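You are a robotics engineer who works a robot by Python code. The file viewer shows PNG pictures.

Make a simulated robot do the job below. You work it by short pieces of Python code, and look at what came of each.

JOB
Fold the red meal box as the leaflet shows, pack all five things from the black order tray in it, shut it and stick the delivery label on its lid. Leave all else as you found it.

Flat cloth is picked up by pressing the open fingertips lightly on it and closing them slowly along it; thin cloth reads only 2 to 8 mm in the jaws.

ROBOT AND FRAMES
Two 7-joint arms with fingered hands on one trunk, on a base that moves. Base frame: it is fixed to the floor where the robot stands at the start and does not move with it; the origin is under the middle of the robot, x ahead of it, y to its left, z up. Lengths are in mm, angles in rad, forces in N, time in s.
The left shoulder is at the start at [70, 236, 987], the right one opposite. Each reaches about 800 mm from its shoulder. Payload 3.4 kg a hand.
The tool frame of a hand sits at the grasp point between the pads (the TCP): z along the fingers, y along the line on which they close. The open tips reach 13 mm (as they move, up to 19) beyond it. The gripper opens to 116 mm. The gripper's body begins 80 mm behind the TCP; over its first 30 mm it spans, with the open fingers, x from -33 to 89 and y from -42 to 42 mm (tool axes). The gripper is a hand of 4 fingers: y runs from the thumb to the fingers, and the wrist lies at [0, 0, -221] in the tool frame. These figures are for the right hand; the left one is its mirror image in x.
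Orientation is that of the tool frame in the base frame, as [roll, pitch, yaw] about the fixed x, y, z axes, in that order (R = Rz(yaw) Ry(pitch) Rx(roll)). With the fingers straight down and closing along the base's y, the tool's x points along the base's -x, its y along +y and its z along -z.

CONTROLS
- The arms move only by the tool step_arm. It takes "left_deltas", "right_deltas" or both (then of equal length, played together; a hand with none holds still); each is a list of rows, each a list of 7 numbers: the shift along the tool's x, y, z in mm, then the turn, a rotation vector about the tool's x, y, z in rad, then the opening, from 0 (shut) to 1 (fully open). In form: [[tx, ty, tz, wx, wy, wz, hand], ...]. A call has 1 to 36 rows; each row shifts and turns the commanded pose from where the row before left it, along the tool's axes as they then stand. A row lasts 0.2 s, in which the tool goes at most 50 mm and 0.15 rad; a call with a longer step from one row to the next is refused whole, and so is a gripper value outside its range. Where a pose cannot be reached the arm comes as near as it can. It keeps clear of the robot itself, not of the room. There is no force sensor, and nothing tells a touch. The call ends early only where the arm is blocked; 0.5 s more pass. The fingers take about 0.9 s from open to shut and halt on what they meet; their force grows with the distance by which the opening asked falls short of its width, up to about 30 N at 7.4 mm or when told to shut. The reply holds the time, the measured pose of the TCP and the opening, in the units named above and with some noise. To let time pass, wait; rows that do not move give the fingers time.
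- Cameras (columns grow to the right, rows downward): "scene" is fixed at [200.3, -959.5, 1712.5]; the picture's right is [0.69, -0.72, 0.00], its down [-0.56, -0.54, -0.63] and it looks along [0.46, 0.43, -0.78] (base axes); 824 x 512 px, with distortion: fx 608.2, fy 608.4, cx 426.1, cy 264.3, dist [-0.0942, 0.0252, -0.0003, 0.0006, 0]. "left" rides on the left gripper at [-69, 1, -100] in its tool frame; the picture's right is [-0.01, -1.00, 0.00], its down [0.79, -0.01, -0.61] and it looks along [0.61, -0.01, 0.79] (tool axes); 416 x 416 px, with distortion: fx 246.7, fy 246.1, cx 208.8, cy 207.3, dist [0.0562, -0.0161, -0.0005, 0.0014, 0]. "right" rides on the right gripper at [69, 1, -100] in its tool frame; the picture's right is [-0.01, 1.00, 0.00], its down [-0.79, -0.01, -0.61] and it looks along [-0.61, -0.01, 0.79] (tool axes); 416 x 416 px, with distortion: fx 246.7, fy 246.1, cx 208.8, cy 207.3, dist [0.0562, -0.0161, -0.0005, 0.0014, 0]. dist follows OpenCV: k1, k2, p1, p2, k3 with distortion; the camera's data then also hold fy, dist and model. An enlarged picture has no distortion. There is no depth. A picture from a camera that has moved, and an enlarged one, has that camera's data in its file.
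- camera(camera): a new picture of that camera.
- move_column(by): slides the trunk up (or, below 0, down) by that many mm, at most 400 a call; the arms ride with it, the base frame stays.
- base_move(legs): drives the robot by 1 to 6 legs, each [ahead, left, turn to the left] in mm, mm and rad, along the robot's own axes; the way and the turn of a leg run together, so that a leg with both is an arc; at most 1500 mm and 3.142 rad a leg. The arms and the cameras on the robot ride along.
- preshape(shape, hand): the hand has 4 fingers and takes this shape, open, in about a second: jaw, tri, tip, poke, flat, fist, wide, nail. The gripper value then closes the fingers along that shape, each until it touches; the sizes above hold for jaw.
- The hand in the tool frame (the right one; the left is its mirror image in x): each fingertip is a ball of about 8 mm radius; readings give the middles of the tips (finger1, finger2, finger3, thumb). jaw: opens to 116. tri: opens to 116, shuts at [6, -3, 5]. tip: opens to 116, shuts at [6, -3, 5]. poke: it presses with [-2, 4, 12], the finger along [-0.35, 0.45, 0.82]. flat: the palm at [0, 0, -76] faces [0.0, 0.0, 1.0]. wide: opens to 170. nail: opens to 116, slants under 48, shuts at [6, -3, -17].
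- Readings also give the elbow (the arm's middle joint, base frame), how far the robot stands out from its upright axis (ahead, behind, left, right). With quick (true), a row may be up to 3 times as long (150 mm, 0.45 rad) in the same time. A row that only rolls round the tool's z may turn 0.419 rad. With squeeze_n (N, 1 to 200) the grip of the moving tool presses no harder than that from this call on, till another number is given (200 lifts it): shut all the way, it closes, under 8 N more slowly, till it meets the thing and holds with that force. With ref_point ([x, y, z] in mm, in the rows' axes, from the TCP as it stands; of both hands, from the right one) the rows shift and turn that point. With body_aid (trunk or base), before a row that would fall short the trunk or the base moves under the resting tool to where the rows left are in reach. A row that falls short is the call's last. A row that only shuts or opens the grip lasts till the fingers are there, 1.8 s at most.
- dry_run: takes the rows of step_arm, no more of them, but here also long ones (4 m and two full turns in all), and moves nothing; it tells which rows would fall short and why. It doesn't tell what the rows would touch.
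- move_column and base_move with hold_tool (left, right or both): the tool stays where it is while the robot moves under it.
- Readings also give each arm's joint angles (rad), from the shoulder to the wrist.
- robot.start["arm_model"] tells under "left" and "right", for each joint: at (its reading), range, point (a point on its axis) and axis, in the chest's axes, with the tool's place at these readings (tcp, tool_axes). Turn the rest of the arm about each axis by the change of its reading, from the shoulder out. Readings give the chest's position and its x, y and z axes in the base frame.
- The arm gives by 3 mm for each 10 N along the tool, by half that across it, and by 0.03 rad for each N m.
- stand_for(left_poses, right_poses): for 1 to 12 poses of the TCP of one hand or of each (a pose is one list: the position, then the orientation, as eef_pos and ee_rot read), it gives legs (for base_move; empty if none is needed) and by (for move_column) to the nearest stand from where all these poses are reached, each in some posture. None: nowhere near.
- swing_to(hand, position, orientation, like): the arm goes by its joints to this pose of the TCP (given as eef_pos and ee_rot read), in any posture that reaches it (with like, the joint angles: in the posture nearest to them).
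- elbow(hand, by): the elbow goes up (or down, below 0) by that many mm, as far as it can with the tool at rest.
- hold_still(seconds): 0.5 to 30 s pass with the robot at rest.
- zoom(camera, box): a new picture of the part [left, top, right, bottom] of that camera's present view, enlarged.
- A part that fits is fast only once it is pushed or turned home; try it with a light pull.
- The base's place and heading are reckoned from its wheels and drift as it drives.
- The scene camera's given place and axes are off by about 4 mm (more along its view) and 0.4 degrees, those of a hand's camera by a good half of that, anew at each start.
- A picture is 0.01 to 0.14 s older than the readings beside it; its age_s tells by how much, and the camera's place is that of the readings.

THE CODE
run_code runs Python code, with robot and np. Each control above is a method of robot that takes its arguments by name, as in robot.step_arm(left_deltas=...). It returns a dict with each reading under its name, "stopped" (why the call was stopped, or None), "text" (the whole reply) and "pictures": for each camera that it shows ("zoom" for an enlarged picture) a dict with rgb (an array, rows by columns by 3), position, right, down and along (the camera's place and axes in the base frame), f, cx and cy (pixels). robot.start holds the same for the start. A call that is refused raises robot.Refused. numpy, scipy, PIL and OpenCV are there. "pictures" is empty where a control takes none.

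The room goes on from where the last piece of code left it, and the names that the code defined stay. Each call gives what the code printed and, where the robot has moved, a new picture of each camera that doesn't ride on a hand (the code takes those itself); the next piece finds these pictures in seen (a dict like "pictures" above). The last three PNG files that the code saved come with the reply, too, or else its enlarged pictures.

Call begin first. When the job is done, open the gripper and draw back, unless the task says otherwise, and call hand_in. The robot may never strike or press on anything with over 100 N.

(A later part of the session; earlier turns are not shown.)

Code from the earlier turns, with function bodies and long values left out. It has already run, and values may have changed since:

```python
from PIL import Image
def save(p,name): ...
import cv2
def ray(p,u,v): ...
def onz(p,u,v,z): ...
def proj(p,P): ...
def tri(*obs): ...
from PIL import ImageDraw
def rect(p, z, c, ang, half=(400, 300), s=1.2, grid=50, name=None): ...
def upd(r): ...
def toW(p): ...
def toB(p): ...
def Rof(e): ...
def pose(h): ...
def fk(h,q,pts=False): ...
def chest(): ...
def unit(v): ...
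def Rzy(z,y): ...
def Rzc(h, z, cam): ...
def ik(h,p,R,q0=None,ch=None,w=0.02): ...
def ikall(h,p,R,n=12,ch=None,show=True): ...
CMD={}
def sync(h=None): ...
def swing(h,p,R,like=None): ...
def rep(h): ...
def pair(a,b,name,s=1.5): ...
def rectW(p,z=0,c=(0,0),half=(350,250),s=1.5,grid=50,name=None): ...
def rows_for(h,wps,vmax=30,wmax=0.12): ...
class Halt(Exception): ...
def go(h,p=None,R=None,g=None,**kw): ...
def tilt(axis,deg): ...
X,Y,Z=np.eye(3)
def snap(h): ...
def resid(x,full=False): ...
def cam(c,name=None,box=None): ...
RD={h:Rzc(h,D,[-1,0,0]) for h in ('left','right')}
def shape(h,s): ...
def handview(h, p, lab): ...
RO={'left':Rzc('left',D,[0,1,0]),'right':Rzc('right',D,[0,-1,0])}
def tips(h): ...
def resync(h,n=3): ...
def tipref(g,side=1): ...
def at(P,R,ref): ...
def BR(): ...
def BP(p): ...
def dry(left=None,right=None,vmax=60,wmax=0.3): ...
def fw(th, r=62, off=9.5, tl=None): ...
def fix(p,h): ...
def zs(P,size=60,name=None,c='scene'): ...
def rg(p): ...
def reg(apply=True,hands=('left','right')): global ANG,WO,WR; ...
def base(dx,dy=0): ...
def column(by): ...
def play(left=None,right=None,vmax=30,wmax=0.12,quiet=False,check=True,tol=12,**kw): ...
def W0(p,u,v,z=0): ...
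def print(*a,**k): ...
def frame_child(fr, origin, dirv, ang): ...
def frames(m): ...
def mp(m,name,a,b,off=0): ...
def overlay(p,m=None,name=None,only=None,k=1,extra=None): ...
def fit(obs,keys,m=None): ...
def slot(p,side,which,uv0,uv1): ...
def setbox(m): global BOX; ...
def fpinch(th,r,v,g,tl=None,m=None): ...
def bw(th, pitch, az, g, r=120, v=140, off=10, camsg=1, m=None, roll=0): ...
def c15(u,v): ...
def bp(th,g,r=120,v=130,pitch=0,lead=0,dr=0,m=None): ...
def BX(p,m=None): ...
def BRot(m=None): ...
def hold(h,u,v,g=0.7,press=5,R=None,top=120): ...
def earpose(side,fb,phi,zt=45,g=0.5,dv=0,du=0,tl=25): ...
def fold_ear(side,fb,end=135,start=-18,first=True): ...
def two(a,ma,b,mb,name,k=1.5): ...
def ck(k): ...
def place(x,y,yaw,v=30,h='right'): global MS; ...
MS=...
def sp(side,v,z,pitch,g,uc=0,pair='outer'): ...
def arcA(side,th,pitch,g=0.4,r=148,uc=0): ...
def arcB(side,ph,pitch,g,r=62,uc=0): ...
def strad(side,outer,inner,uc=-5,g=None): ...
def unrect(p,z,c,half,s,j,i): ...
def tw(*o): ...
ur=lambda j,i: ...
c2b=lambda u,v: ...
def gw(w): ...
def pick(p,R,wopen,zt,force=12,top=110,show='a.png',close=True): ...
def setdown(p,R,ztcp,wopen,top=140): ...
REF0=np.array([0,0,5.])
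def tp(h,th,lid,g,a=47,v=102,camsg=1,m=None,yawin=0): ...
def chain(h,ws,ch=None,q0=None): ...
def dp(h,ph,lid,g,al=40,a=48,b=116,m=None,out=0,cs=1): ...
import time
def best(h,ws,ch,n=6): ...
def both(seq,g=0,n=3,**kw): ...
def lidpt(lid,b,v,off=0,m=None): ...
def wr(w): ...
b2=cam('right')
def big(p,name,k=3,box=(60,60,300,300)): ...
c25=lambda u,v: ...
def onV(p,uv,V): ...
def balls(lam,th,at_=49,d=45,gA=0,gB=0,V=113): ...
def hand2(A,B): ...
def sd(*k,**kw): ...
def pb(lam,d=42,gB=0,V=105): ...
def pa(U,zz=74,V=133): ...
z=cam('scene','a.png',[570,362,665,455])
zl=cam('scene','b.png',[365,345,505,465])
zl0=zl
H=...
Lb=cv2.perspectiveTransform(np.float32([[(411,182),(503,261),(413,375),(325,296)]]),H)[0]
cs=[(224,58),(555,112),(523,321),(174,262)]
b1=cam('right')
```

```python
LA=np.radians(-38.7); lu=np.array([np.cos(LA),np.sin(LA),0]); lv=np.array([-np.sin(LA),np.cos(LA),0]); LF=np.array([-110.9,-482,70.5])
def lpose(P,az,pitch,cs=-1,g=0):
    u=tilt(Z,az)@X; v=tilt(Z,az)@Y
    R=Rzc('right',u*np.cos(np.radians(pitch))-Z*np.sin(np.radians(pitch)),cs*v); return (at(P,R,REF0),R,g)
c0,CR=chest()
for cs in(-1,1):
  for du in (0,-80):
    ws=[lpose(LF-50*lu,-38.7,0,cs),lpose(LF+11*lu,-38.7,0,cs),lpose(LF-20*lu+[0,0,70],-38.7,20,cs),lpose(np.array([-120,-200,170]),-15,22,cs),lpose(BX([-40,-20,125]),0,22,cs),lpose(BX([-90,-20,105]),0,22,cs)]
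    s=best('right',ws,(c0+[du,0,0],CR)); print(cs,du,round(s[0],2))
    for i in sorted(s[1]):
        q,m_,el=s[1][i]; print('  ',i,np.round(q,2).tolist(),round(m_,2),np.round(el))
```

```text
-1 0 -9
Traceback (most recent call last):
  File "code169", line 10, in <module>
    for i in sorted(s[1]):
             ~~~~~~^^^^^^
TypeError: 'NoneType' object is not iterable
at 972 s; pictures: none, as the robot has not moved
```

```python
t0=time.time(); RES={}
for cs in(-1,1):
  for du,dv,dz in ((-120,0,0),(-120,-60,0),(-60,0,120),(-170,-40,0)):
    ws=[lpose(LF-50*lu,-38.7,0,cs),lpose(LF+11*lu,-38.7,0,cs),lpose(LF+[0,0,70],-38.7,20,cs),lpose(np.array([-90,-200,150]),-15,22,cs),lpose(BX([-40,-20,125]),0,22,cs),lpose(BX([-90,-20,105]),0,22,cs)]
    s=best('right',ws,(c0+[du,dv,dz],CR)); RES[cs,du,dv,dz]=s
    Rl_=tilt(Y,-30)@RD['left']; o=ikall('left',BX([35,-20,100]),Rl_,4,(c0+[du,dv,dz],CR),False)
    print(cs,du,dv,dz,round(s[0],2),'left',round(o[0][1],2) if o else None,round(time.time()-t0))
    if s[1] and s[0]>0:
      for i in sorted(s[1]):
        q,m_,el=s[1][i]; print('  ',i,np.round(q,2).tolist(),round(m_,2),np.round(el))
```

```text
-1 -120 0 0 0.3 left 0.22 2
   0 [-0.07, 1.25, -0.55, 1.8, -0.75, -1.17, -1.03] 0.71 [-574. -396.  226.]
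   1 [0.1, 1.12, -0.54, 1.55, -0.78, -0.95, -1.08] 0.96 [-553. -381.  199.]
   2 [0.42, 1.53, -0.75, 1.87, 0.09, -0.95, -1.45] 0.65 [-560. -414.  311.]
   3 [0.89, 1.17, -1.16, 2.22, 0.05, -1.26, -1.66] 0.3 [-482. -384.  254.]
   4 [0.64, 0.33, -1.14, 2.05, -0.37, -1.52, -1.99] 0.47 [-420. -207.  121.]
   5 [0.33, 0.27, -1.07, 2.16, -0.62, -1.48, -2.12] 0.36 [-489. -191.   77.]
-1 -120 -60 0 0.32 left 0.26 5
   0 [-0.22, 0.91, -0.27, 1.9, -0.91, -1.11, -1.34] 0.61 [-602. -412.  152.]
   1 [0.1, 1.04, -0.55, 1.68, -0.78, -1.08, -1.21] 0.83 [-552. -429.  179.]
   2 [0.56, 1.45, -0.86, 2.0, 0.06, -1.14, -1.47] 0.52 [-546. -471.  292.]
   3 [0.94, 0.96, -1.23, 2.2, 0.0, -1.44, -1.68] 0.32 [-441. -412.  231.]
   4 [0.7, 0.13, -1.22, 1.87, -0.41, -1.56, -1.96] 0.45 [-404. -212.  125.]
   5 [0.4, 0.08, -1.16, 1.97, -0.67, -1.53, -2.08] 0.48 [-471. -199.   80.]
-1 -60 0 120 0.33 left 0.12 8
   0 [-0.21, 0.97, -0.57, 1.51, -1.12, -1.14, -0.78] 0.86 [-542. -359.  281.]
   1 [0.0, 0.93, -0.63, 1.28, -1.13, -1.0, -0.73] 1.01 [-507. -352.  272.]
   2 [0.19, 1.49, -0.9, 1.82, -0.31, -0.96, -1.0] 0.69 [-505. -413.  409.]
   3 [0.18, 1.07, -0.85, 2.18, -0.43, -1.16, -1.55] 0.33 [-485. -372.  305.]
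   4 [0.18, 0.31, -1.11, 1.95, -0.8, -1.26, -1.89] 0.57 [-469. -201.  187.]
   5 [-0.01, 0.31, -1.11, 1.99, -0.98, -1.22, -1.86] 0.53 [-519. -202.  180.]
-1 -170 -40 0 0.51 left 0.38 10
   0 [0.03, 0.9, -0.41, 1.7, -0.85, -1.04, -1.33] 0.81 [-609. -390.  151.]
   1 [0.34, 0.96, -0.68, 1.44, -0.77, -0.96, -1.2] 1.04 [-562. -396.  174.]
   2 [0.74, 1.3, -0.95, 1.75, 0.09, -1.05, -1.6] 0.76 [-564. -439.  268.]
   3 [1.04, 0.94, -1.27, 2.0, 0.07, -1.29, -1.69] 0.51 [-478. -388.  243.]
   4 [0.96, 0.24, -1.34, 1.77, -0.17, -1.48, -1.78] 0.53 [-412. -221.  177.]
   5 [0.62, 0.19, -1.19, 1.9, -0.45, -1.5, -1.96] 0.51 [-471. -209.  112.]
1 -120 0 0 0.3 left 0.22 14
   0 [-0.25, 0.37, 0.26, 1.8, -1.04, -0.52, 1.44] 0.71 [-625. -248.   78.]
   1 [-0.03, 0.41, 0.26, 1.55, -1.04, -0.42, 1.43] 0.81 [-570. -258.   80.]
   2 [0.02, 0.61, 0.31, 1.87, -0.04, -0.97, 0.65] 0.65 [-559. -306.  110.]
   3 [0.16, 0.62, -0.28, 2.22, -0.13, -1.24, 0.82] 0.3 [-527. -295.  109.]
   4 [0.35, 0.16, -0.91, 2.05, -0.55, -1.39, 0.89] 0.47 [-477. -164.   78.]
   5 [0.13, 0.15, -0.93, 2.16, -0.73, -1.35, 0.86] 0.36 [-535. -159.   59.]
1 -120 -60 0 0.32 left 0.26 16
   0 [-0.28, 0.43, 0.07, 1.9, -1.09, -0.74, 1.5] 0.61 [-631. -317.   83.]
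   1 [-0.09, 0.45, 0.08, 1.68, -1.05, -0.64, 1.49] 0.83 [-583. -323.   82.]
   2 [0.03, 0.51, 0.22, 2.0, -0.19, -1.09, 0.69] 0.52 [-555. -340.   93.]
   3 [0.2, 0.36, -0.38, 2.2, -0.34, -1.31, 0.71] 0.32 [-512. -288.   79.]
   4 [0.51, 0.04, -1.06, 1.87, -0.56, -1.47, 1.02] 0.44 [-442. -189.   96.]
   5 [0.27, 0.02, -1.07, 1.97, -0.76, -1.44, 0.96] 0.42 [-502. -182.   68.]
1 -60 0 120 0.33 left 0.12 20
   0 [-0.38, 0.64, -0.1, 1.51, -1.44, -0.84, 2.25] 0.75 [-585. -302.  232.]
   1 [-0.14, 0.74, -0.26, 1.28, -1.36, -0.81, 2.33] 0.67 [-531. -321.  240.]
   2 [-0.07, 1.47, -0.62, 1.82, -0.31, -0.95, 2.1] 0.69 [-511. -412.  403.]
   3 [-0.1, 0.87, -0.51, 2.18, -0.47, -1.06, 1.36] 0.33 [-524. -342.  261.]
   4 [0.05, 0.24, -0.99, 1.95, -0.87, -1.16, 1.16] 0.57 [-499. -184.  178.]
   5 [-0.09, 0.27, -1.04, 1.99, -1.02, -1.15, 1.23] 0.53 [-540. -191.  178.]
1 -170 -40 0 0.5 left 0.38 24
   0 [-0.08, 0.46, 0.03, 1.7, -1.05, -0.7, 1.5] 0.81 [-631. -304.   82.]
   1 [0.13, 0.46, 0.03, 1.44, -1.08, -0.58, 1.53] 0.86 [-580. -305.   90.]
   2 [0.21, 0.76, -0.03, 1.75, -0.11, -1.05, 0.93] 0.76 [-571. -371.  141.]
   3 [0.45, 0.59, -0.54, 2.0, -0.16, -1.27, 0.93] 0.51 [-516. -322.  126.]
   4 [0.68, 0.13, -1.08, 1.77, -0.38, -1.4, 1.1] 0.53 [-456. -194.  123.]
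   5 [0.43, 0.1, -1.03, 1.9, -0.59, -1.4, 1.01] 0.5 [-511. -185.   84.]
at 972 s; pictures: none, as the robot has not moved
```

```python
play(right=[((-100,-380,210),tilt(Z,30)@RO['right'],0.3)],left=[((-100,340,200),)],quiet=True)
base(-130,-40)
play(right=[((-150,-330,200),tilt(Z,30)@tilt(Y,-15)@RO['right'],1.0)],left=[((-150,300,200),tilt(Y,-15)@RO['left'])],quiet=True); resync('left',1); resync('right',1)
reg()
play(right=[((-200,-400,230),None,0.3)],quiet=True)
w=lpose(LF-90*lu+[0,0,130],-38.7,15,g=0.3)
swing('right',w[0],w[1],like=[0.3,1.4,-0.7,1.9,-0.1,-1.0,-1.4])
dry(right=[lpose(LF-50*lu,-38.7,0),lpose(LF+11*lu,-38.7,0),lpose(LF+[0,0,70],-38.7,20),lpose(np.array([-90,-200,150]),-15,22),lpose(BX([-40,-20,125]),0,22),lpose(BX([-90,-20,105]),0,22)],vmax=100)
print(chest()[0])
```

```text
chest [-662.4   55.6  329.1] [80.0, 35.6, -0.323]
reg n 815 V range -392.0 328.0 shift [ 1.8  2.4 -2. ] res 1.14
right p [-185.4 -423.7  200.5] err [-0.5 -1.  -1.3] rot [-0.1 -0.   0.1] w 35.0 q [1.24, 1.63, -1.61, 2.32, -0.04, -1.33, -1.34]
right 12 every row is in reach
right fingertips at the last pose, as now bent (base frame): [[540.0, -105.0, 961.0], [552.0, -69.0, 961.0], [570.0, -75.0, 1007.0], [558.0, -111.0, 1008.0]]
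[-664.5   54.   354.6]
at 984 s; pictures: scene
```

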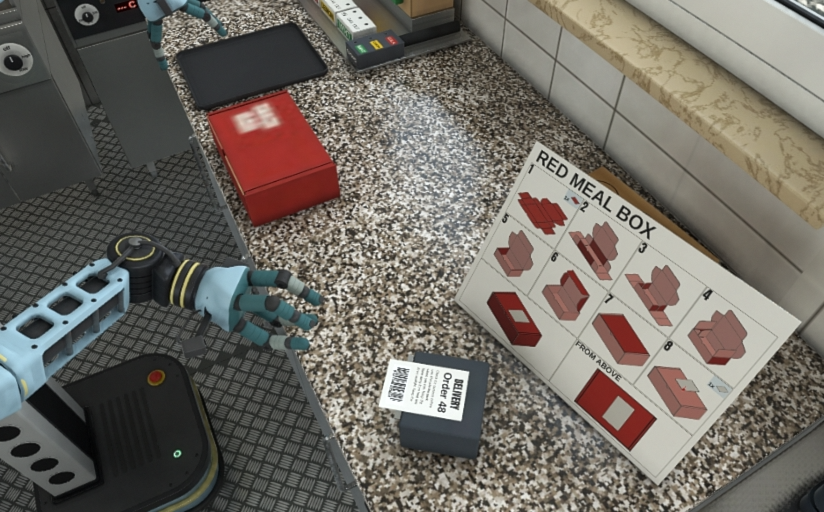

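```python
resync('left',2)
play(right=[lpose(LF-60*lu+[0,0,50],-38.7,10,g=0.2),lpose(LF-35*lu+[0,0,3],-38.7,8,g=0.2)],vmax=15,quiet=True); resync('right',2)
play(right=[lpose(LF-25*lu+[0,0,0],-38.7,8,g=0.2)],vmax=5)
b3=cam('right'); 
def mark(p,pts,name,k=2.5):
    im=Image.fromarray(cv2.resize(p['rgb'].astype(np.uint8),None,fx=k,fy=k,interpolation=cv2.INTER_CUBIC)); d=ImageDraw.Draw(im)
    for P in pts:
        u,v=(proj(p,toB(P))[0]+0.5)*k-0.5; d.line([u-6,v,u+6,v],fill=(255,0,255)); d.line([u,v-6,u,v+6],fill=(255,0,255))
    im.save(name)
LC=[LF+39*lv,LF-39*lv,LF+39*lv+116*lu,LF-39*lv+116*lu]
mark(b3,LC,'a.png'); z=zs(LF+20*lu,60); mark(z,LC,'b.png',1); print(tips('right'))
```

```text
right p [-134.8 -464.9   71.2] err [-0.5 -1.6  0. ] rot [-0.  -0.2  0.2] w 21.2 q [1.01, 1.3, -1.73, 1.79, -0.42, -1.25, -0.94]
[[-144.4 -480.9   51.8]
 [-121.4 -451.6   51.2]
 [-116.9 -454.8   88.9]
 [-140.6 -484.    88.7]]
at 990 s; pictures: scene, a.png, b.png
```

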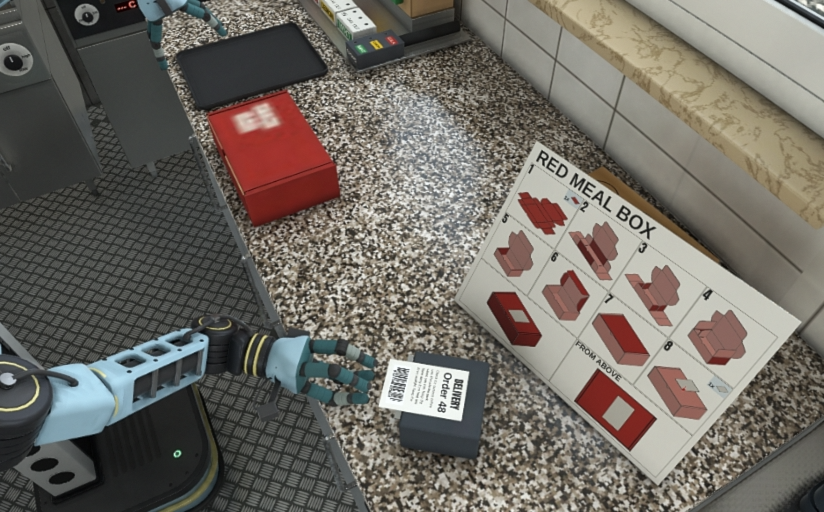

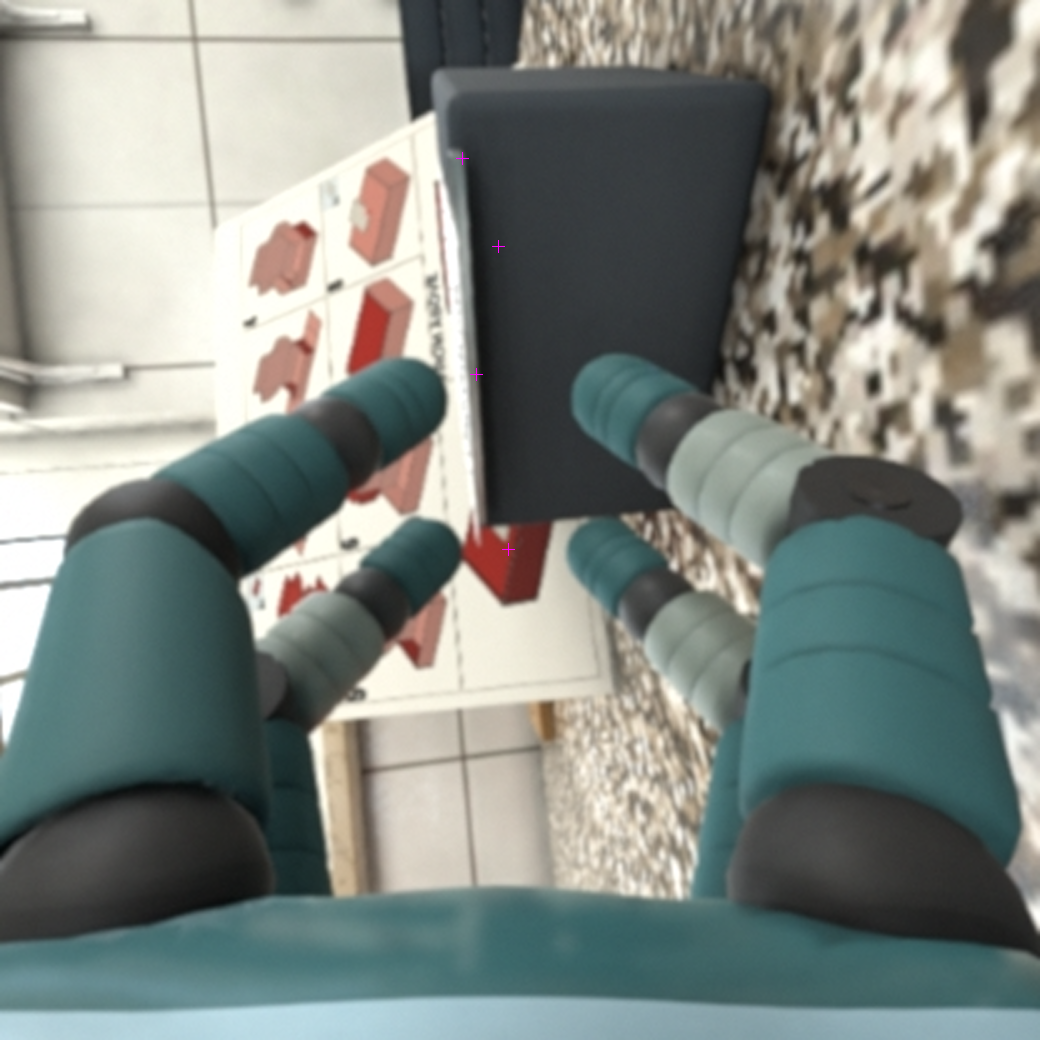

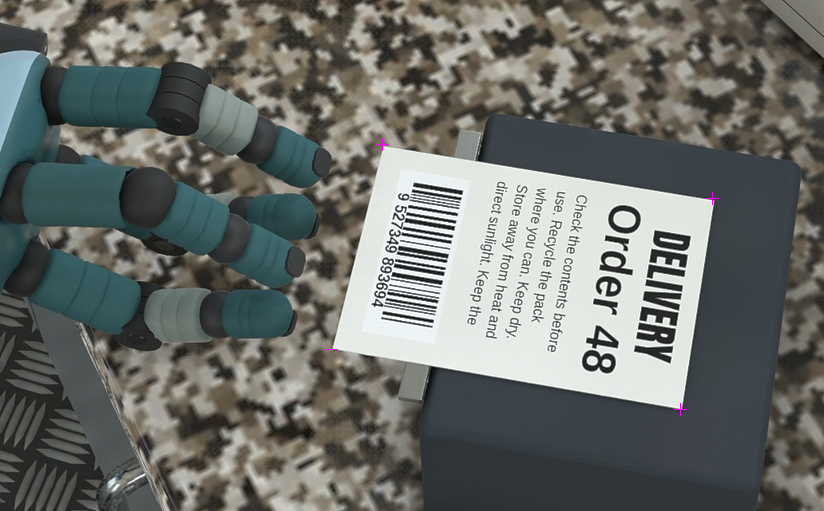

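```python
play(right=[lpose(LF-25*lu+[0,0,22],-38.7,8,g=0.3)],vmax=6); resync('right',2)
b3=cam('right'); mark(b3,LC,'a.png'); zb=cam('right',None,[130,40,290,240]); mark(zb,LC,'b.png',2)
```

```text
right p [-133.8 -463.4   92.9] err [ 0.4 -0.2 -0.3] rot [-0.1 -0.2  0.3] w 35.5 q [1.04, 1.36, -1.69, 1.87, -0.38, -1.24, -1.02]
at 992 s; pictures: scene, a.png, b.png
```

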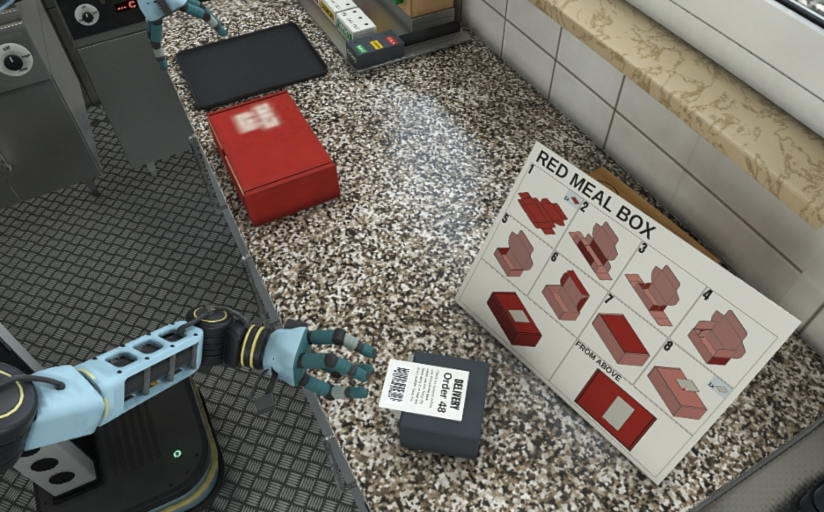

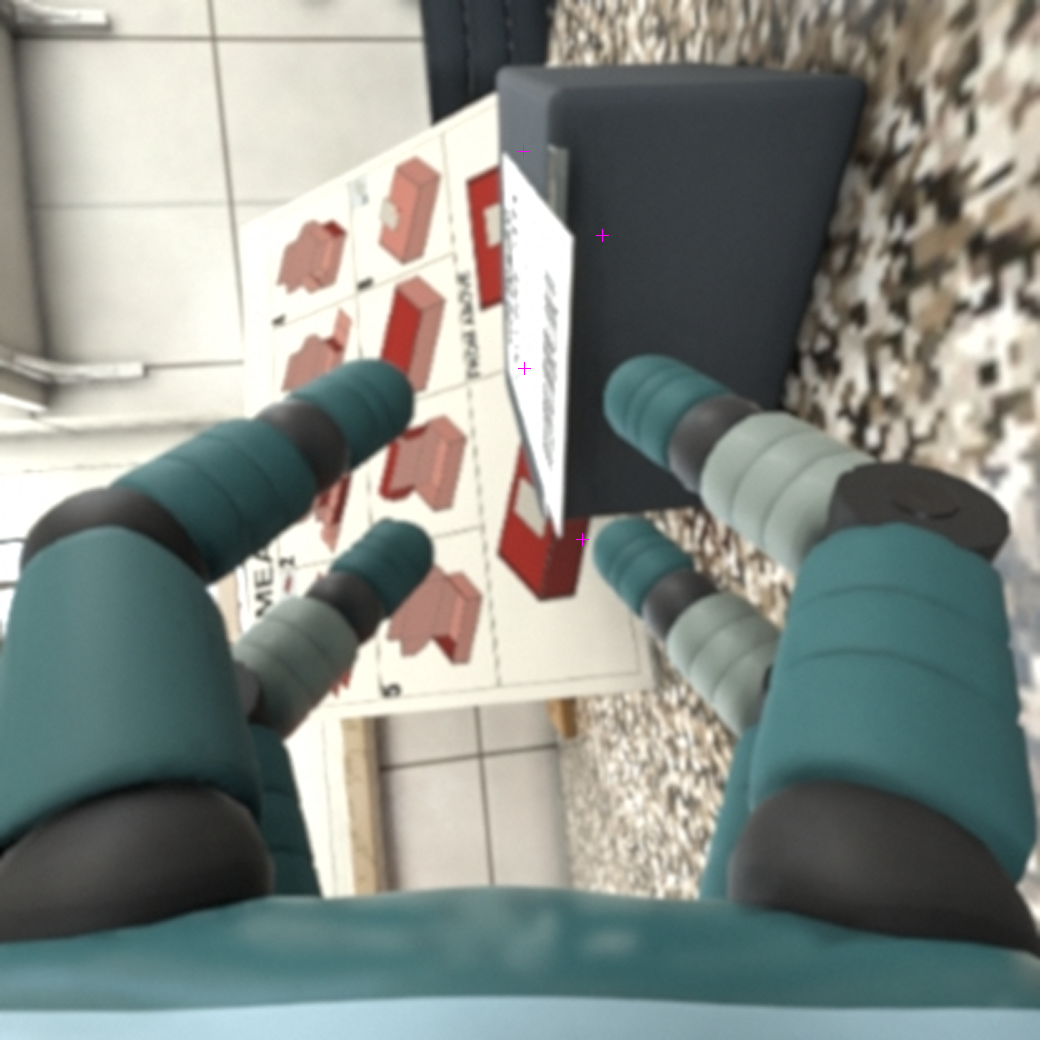

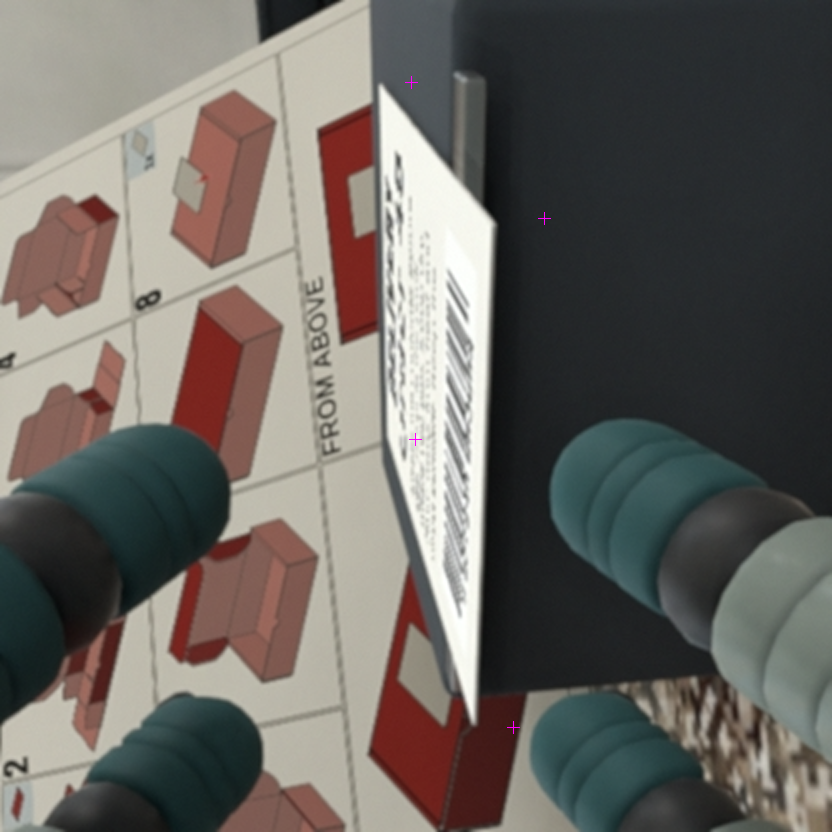

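```python
c2_=lambda u,v:np.array([(u+0.5)/2-0.5,(v+0.5)/2-0.5])
z=zs(LF+40*lu,60,'a.png')
pts=[]
for (hu,hv),(su,sv) in zip([(475,724),(495,224),(387,440),(380,84)],[(224,58),(174,262),(555,112),(523,321)]):
    P,e=tw((zb,*c2_(hu,hv)),(zl0,su,sv)); print(P,e); pts.append(P)
pts=np.array(pts); LF2=(pts[0]+pts[1])/2; ax=(pts[2]+pts[3])/2-LF2; print(LF2,np.linalg.norm(ax),np.degrees(np.arctan2(ax[1],ax[0])),np.linalg.norm(pts[0]-pts[1]))
Pb,e=tw((zb,*c2_(470,72)),(zl0,240,312)); print('bar',Pb,e,(Pb-LF2)@lu)
```

```text
[ -88.  -454.9   75.8] [2.4, 2.4]
[-134.8 -515.    75. ] [2.7, 2.7]
[   2.7 -526.7   76.3] [3.0, 3.0]
[ -44.8 -587.4   75.9] [2.4, 2.4]
[-111.4 -484.9   75.4] 115.60867658663405 -38.60384594563718 76.1776140664661
bar [-123.3 -540.6   73.8] [2.6, 2.6] 25.527465320388544
at 992 s; pictures: a.png
```

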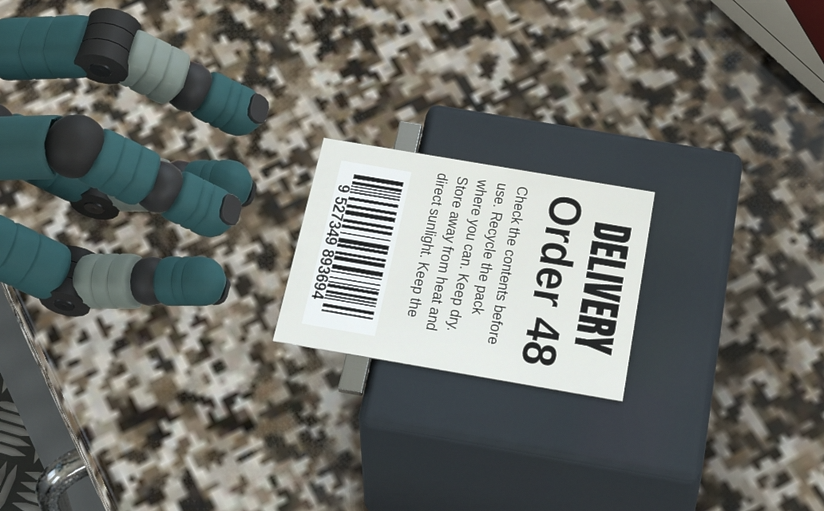

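```python
LF=np.array([-110.9,-482.5,76.3]); LC=[LF+38*lv,LF-38*lv,LF+38*lv+115.5*lu,LF-38*lv+115.5*lu]
play(right=[lpose(LF-20*lu,-38.6,4,g=0.17)],vmax=6,quiet=True); resync('right',2)
play(right=[lpose(LF-20*lu,-38.6,4,g=0.17),lpose(LF+11.5*lu,-38.6,4,g=0.17)],vmax=5)
b3=cam('right'); mark(b3,LC,'a.png'); z=zs(LF+20*lu,60,'b.png'); print(tips('right').mean(0)-LF,(tips('right').mean(0)-LF)@lu)
```

```text
right p [-105.7 -487.6   78.1] err [ 0.2 -1.   1.5] rot [ 0.4 -0.  -0.4] w 20.5 q [1.02, 1.27, -1.67, 1.67, -0.44, -1.19, -0.95]
[ 8.6 -7.9  1.1] 11.632057836156093
at 996 s; pictures: scene, a.png, b.png
```

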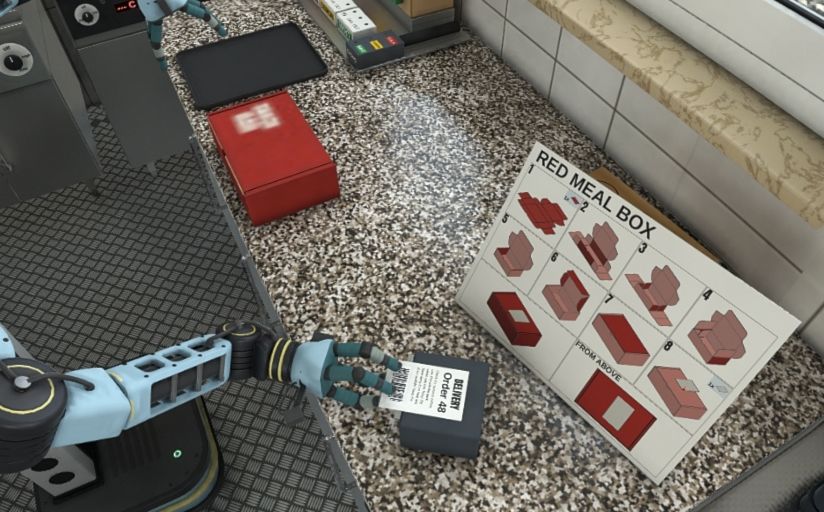

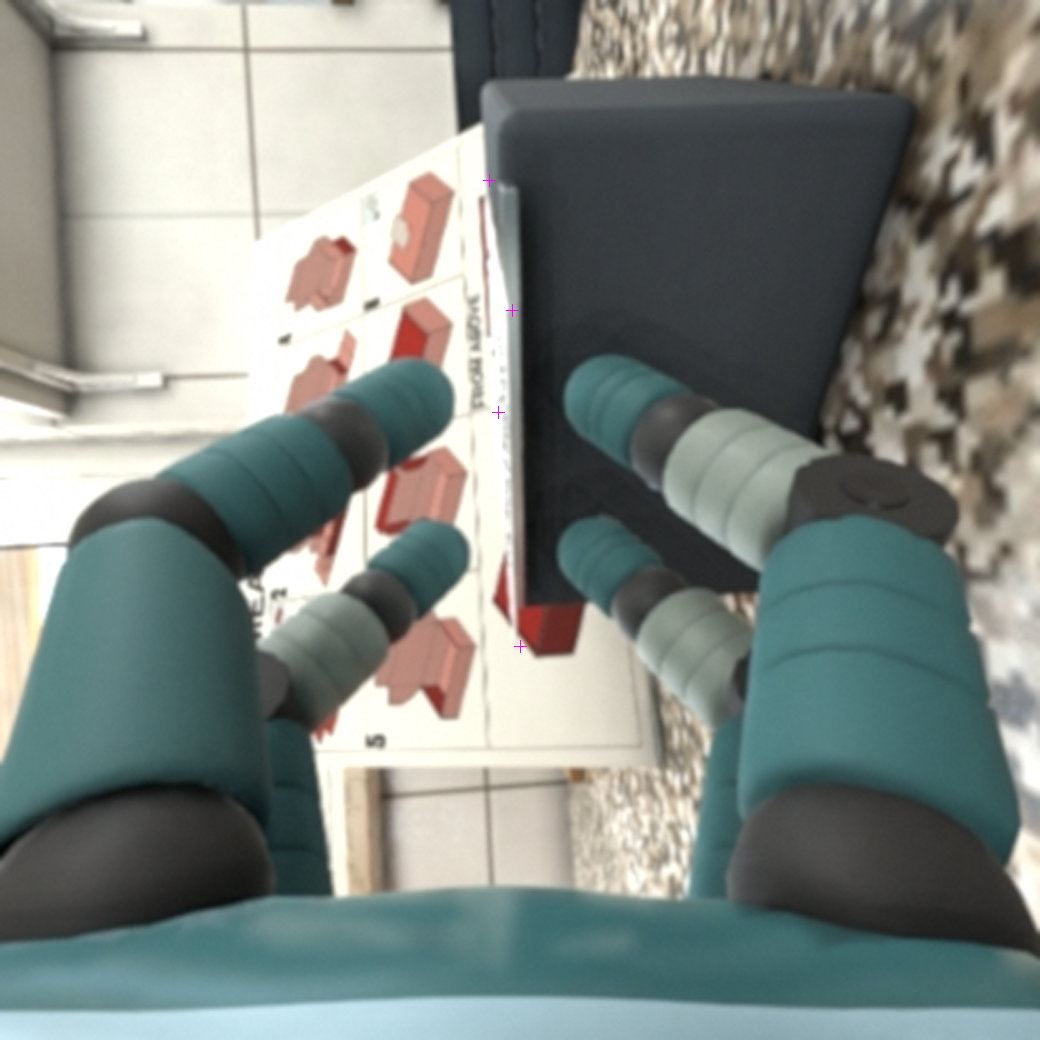

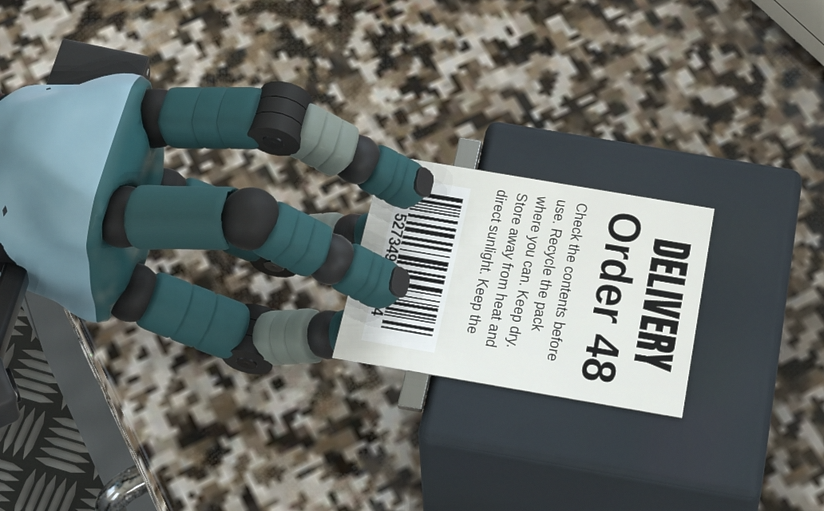

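```python
play(right=[(None,None,0.0,5)],squeeze_n=20); play(right=[(None,None,0.0,2)],quiet=True)
a=cam('right')
play(right=[lpose(LF+10.5*lu+[0,0,12],-38.6,7,g=0)],vmax=2)
b=cam('right'); pair(a,b,'a.png'); z=zs(LF+20*lu,60,'b.png')
```

```text
right p [-105.8 -487.5   78.4] err [ 0.  -0.9  1.8] rot [ 0.4 -0.  -0.4] w 10.4 q [1.02, 1.27, -1.67, 1.67, -0.44, -1.19, -0.95]
right p [-106.1 -485.9   87.7] err [ 0.5  0.1 -1.2] rot [ 0.2 -0.2 -0.5] w 10.4 q [1.05, 1.31, -1.65, 1.73, -0.36, -1.16, -1.02]
at 1000 s; pictures: scene, a.png, b.png
```

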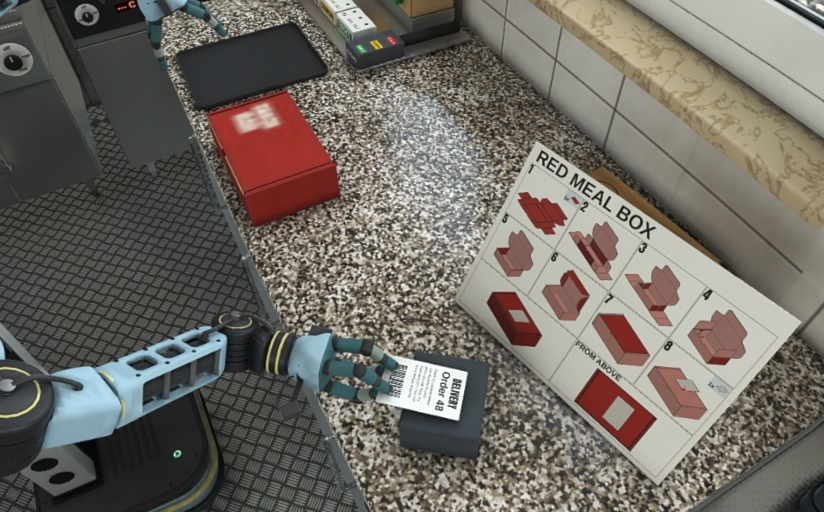

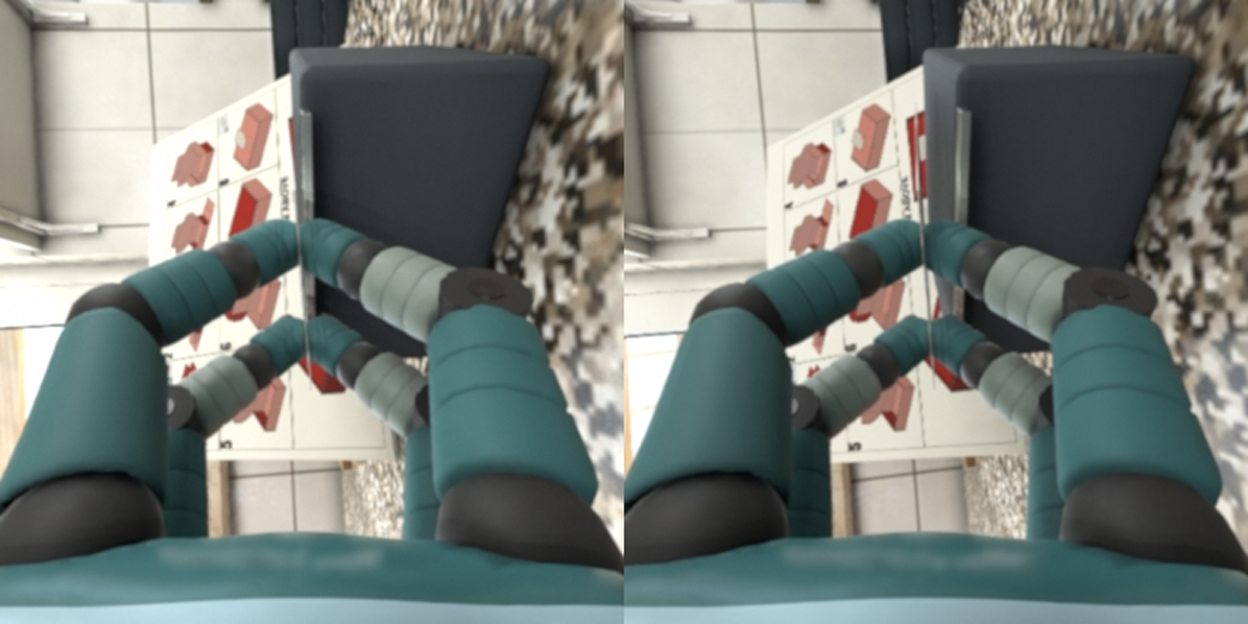

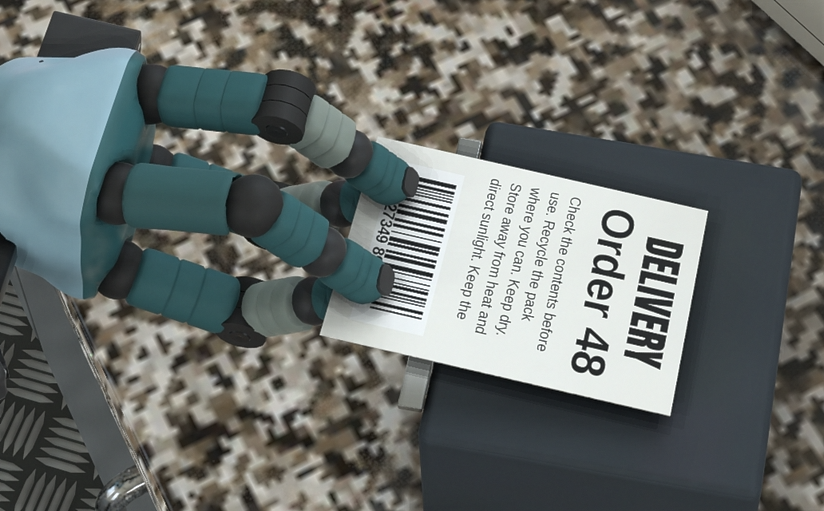

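```python
play(right=[lpose(LF+5*lu+[0,0,40],-38.6,7,g=0)],vmax=5,quiet=True)
b=cam('right')
play(right=[lpose(LF+[0,0,85],-38.6,15,g=0),lpose(np.array([-90,-200,170]),-15,20,g=0),lpose(BX([-45,-20,160]),0,22,g=0)],vmax=18,wmax=0.06)
resync('right',2)
c=cam('right'); pair(b,c,'a.png'); z=zs(BX([0,-20,110]),75); overlay(z,dict(MS,Lid=90,T=90),'b.png',only=['Lid','SL','SR','F','B'])
```

```text
right p [-135.    72.6  163. ] err [ 2.7 -0.5  1.1] rot [-0.1 -0.2 -0.2] w 9.7 q [1.26, 0.27, -1.58, 1.96, 0.07, -1.67, -1.55]
at 1011 s; pictures: scene, a.png, b.png
```

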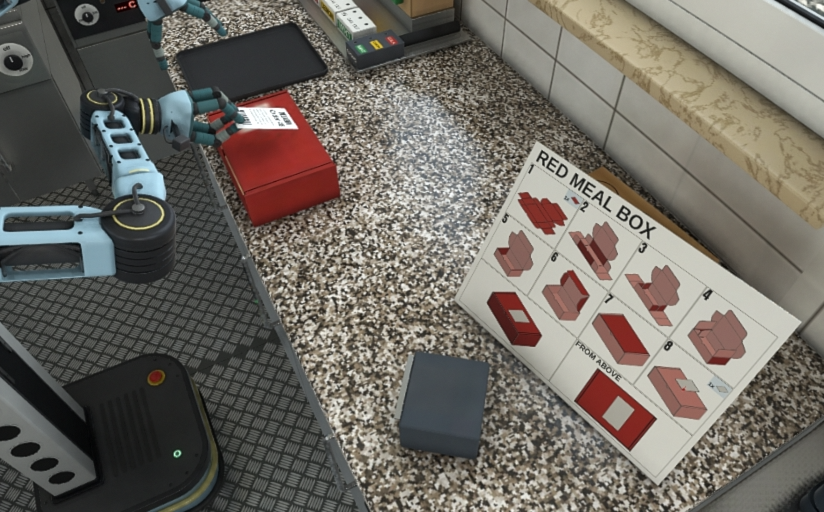

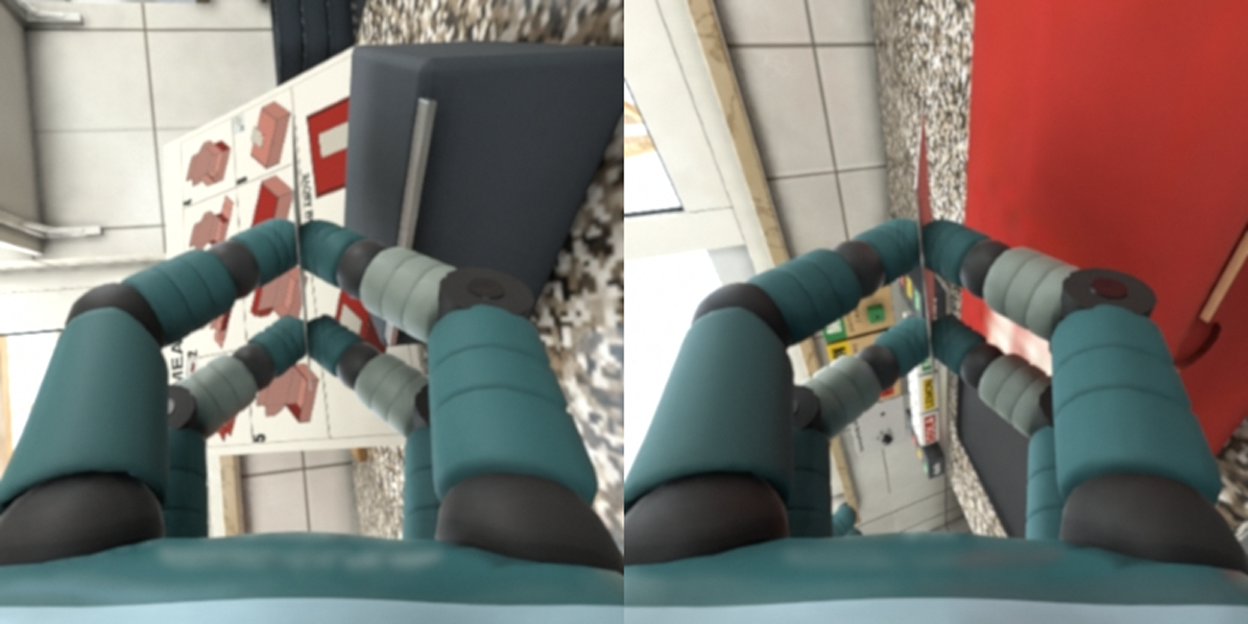

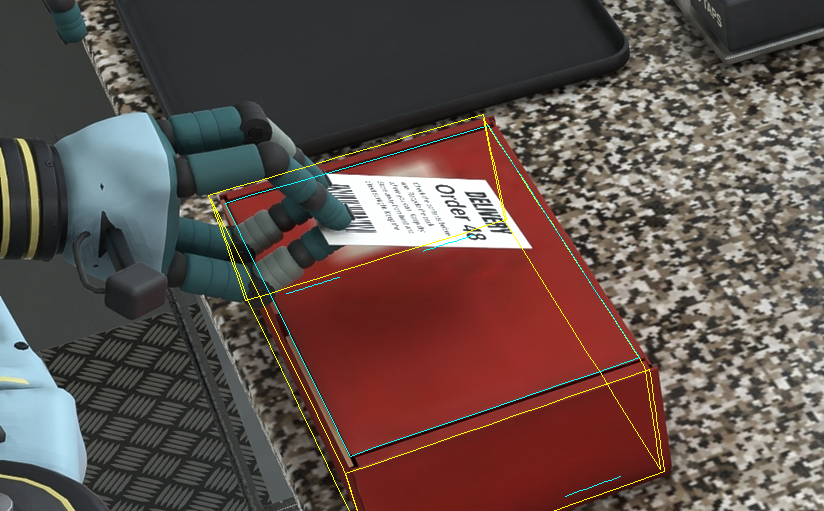

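```python
p,R=pose('right'); print(np.round((tips('right')-p)@R,1))
RLp=Rzc('left',[0.42,-0.28,-0.86],[0,1,0])
ws=[((-90,250,230),RLp,0.9),(BX([25,20,215]),RLp)]
play(left=ws,quiet=True); resync('left',2); rep('left')
a=cam('left'); overlay(a,dict(MS,Lid=90,T=90),'b.png',only=['Lid'],k=2.5); big(a,'a.png',2.5)
```

```text
[[ 19.5   3.    1.1]
 [-18.7   4.6   1. ]
 [-18.7  -5.5   1.2]
 [ 19.3  -8.2   1.9]]
left p [-62.1 113.6 213. ] err [0.  0.1 0.1] rot [ 0.  0. -0.] w 102.7 q [1.47, 0.52, -1.18, 1.53, -1.88, 1.4, 0.9]
at 1014 s; pictures: scene, b.png, a.png
```

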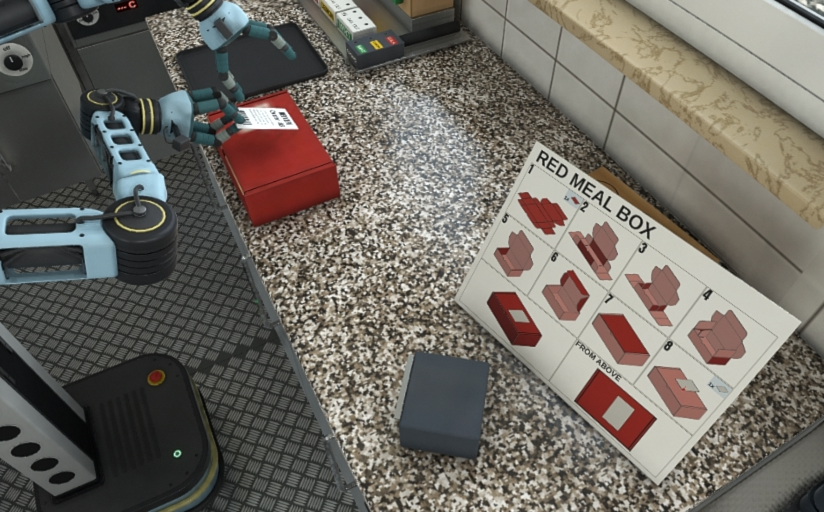

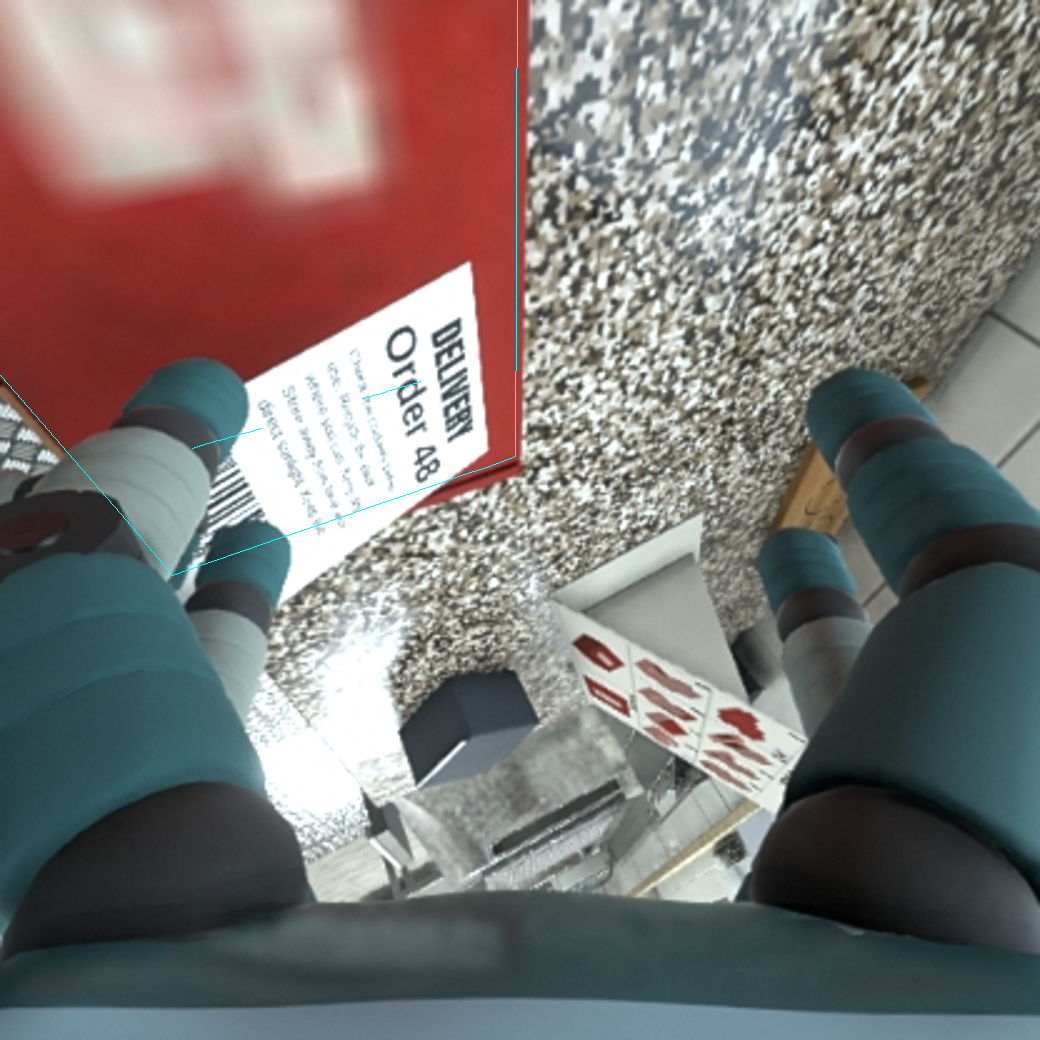

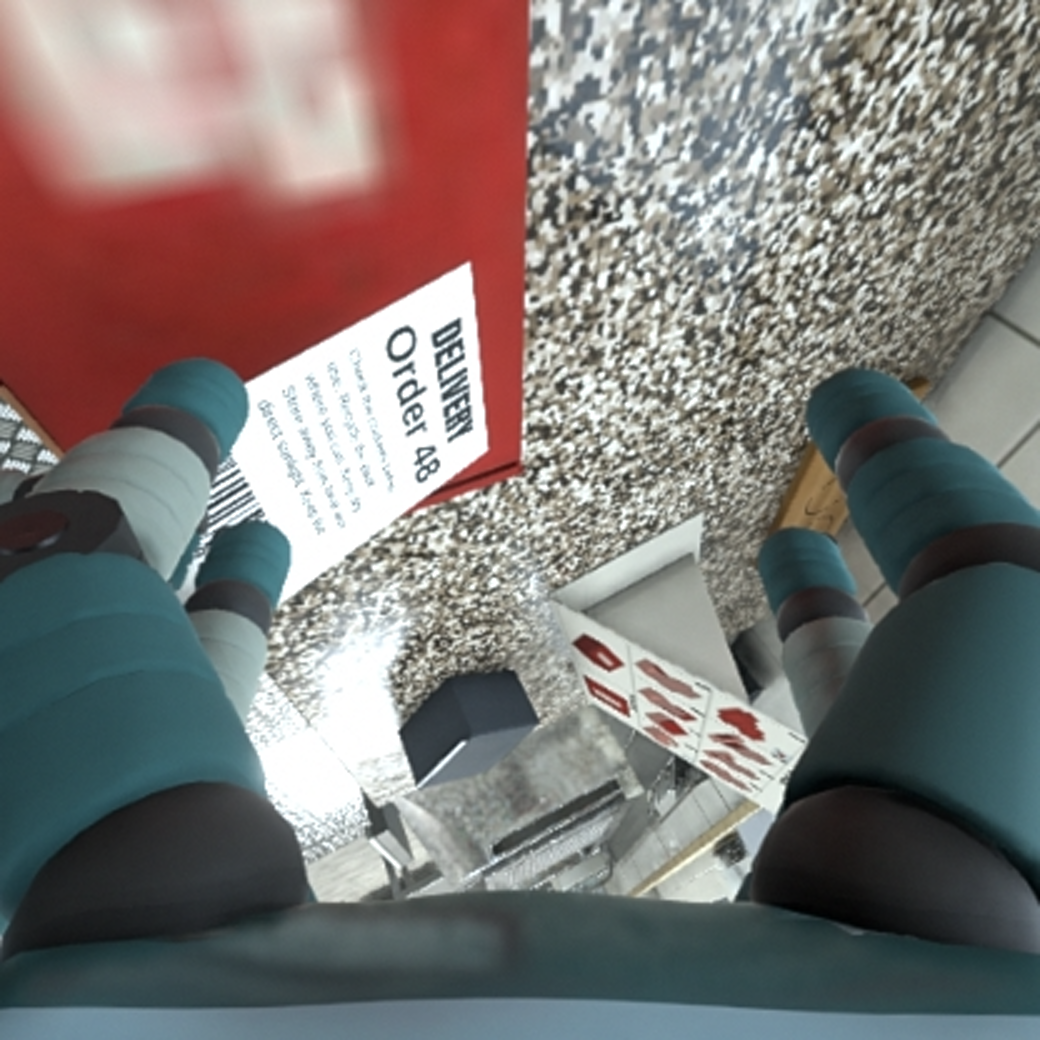

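```python
zz=z
FLc,e1_=tw((a,*c25(470,262)),(zz,486,180)); FRc,e2_=tw((a,*c25(488,452)),(zz,532,247)); print(FLc,e1_,FRc,e2_,np.linalg.norm(FLc-FRc))
print('rear right corner',tw((a,*c25(522,474)),(zz,659,367)))
ztop=toB([0,0,85.5])[2]
cor=np.array([toW(onz(zz,u,v,ztop)) for u,v in[(493,117),(659,367),(355,471),(221,193)]]); print(cor,cor.mean(0))
print([toW(onz(a,*c25(u,v),ztop)) for u,v in[(529,5),(522,474),(2,385),(58,452)]])
z=zs(BX([0,-20,110]),45,'a.png')
z4=zs(BX([0,0,85]),70,'b.png')
```

```text
[-34.5 108.4 125.3] [0.7, 0.7] [-34.2  32.4 129.9] [0.5, 0.5] 76.24053765668536
rear right corner (array([  3.5, -45.7,  85.4]), [1.5, 1.5])
[[   5.   221.9   85.5]
 [   5.1  -45.1   85.5]
 [-171.7  -44.3   85.5]
 [-169.   226.5   85.5]] [-82.6  89.8  85.5]
[array([  2.3, 152.8,  85.5]), array([  1.7, -45. ,  85.5]), array([-170.8,   80.1,   85.5]), array([-171.6,   51.4,   85.5])]
at 1014 s; pictures: a.png, b.png
```

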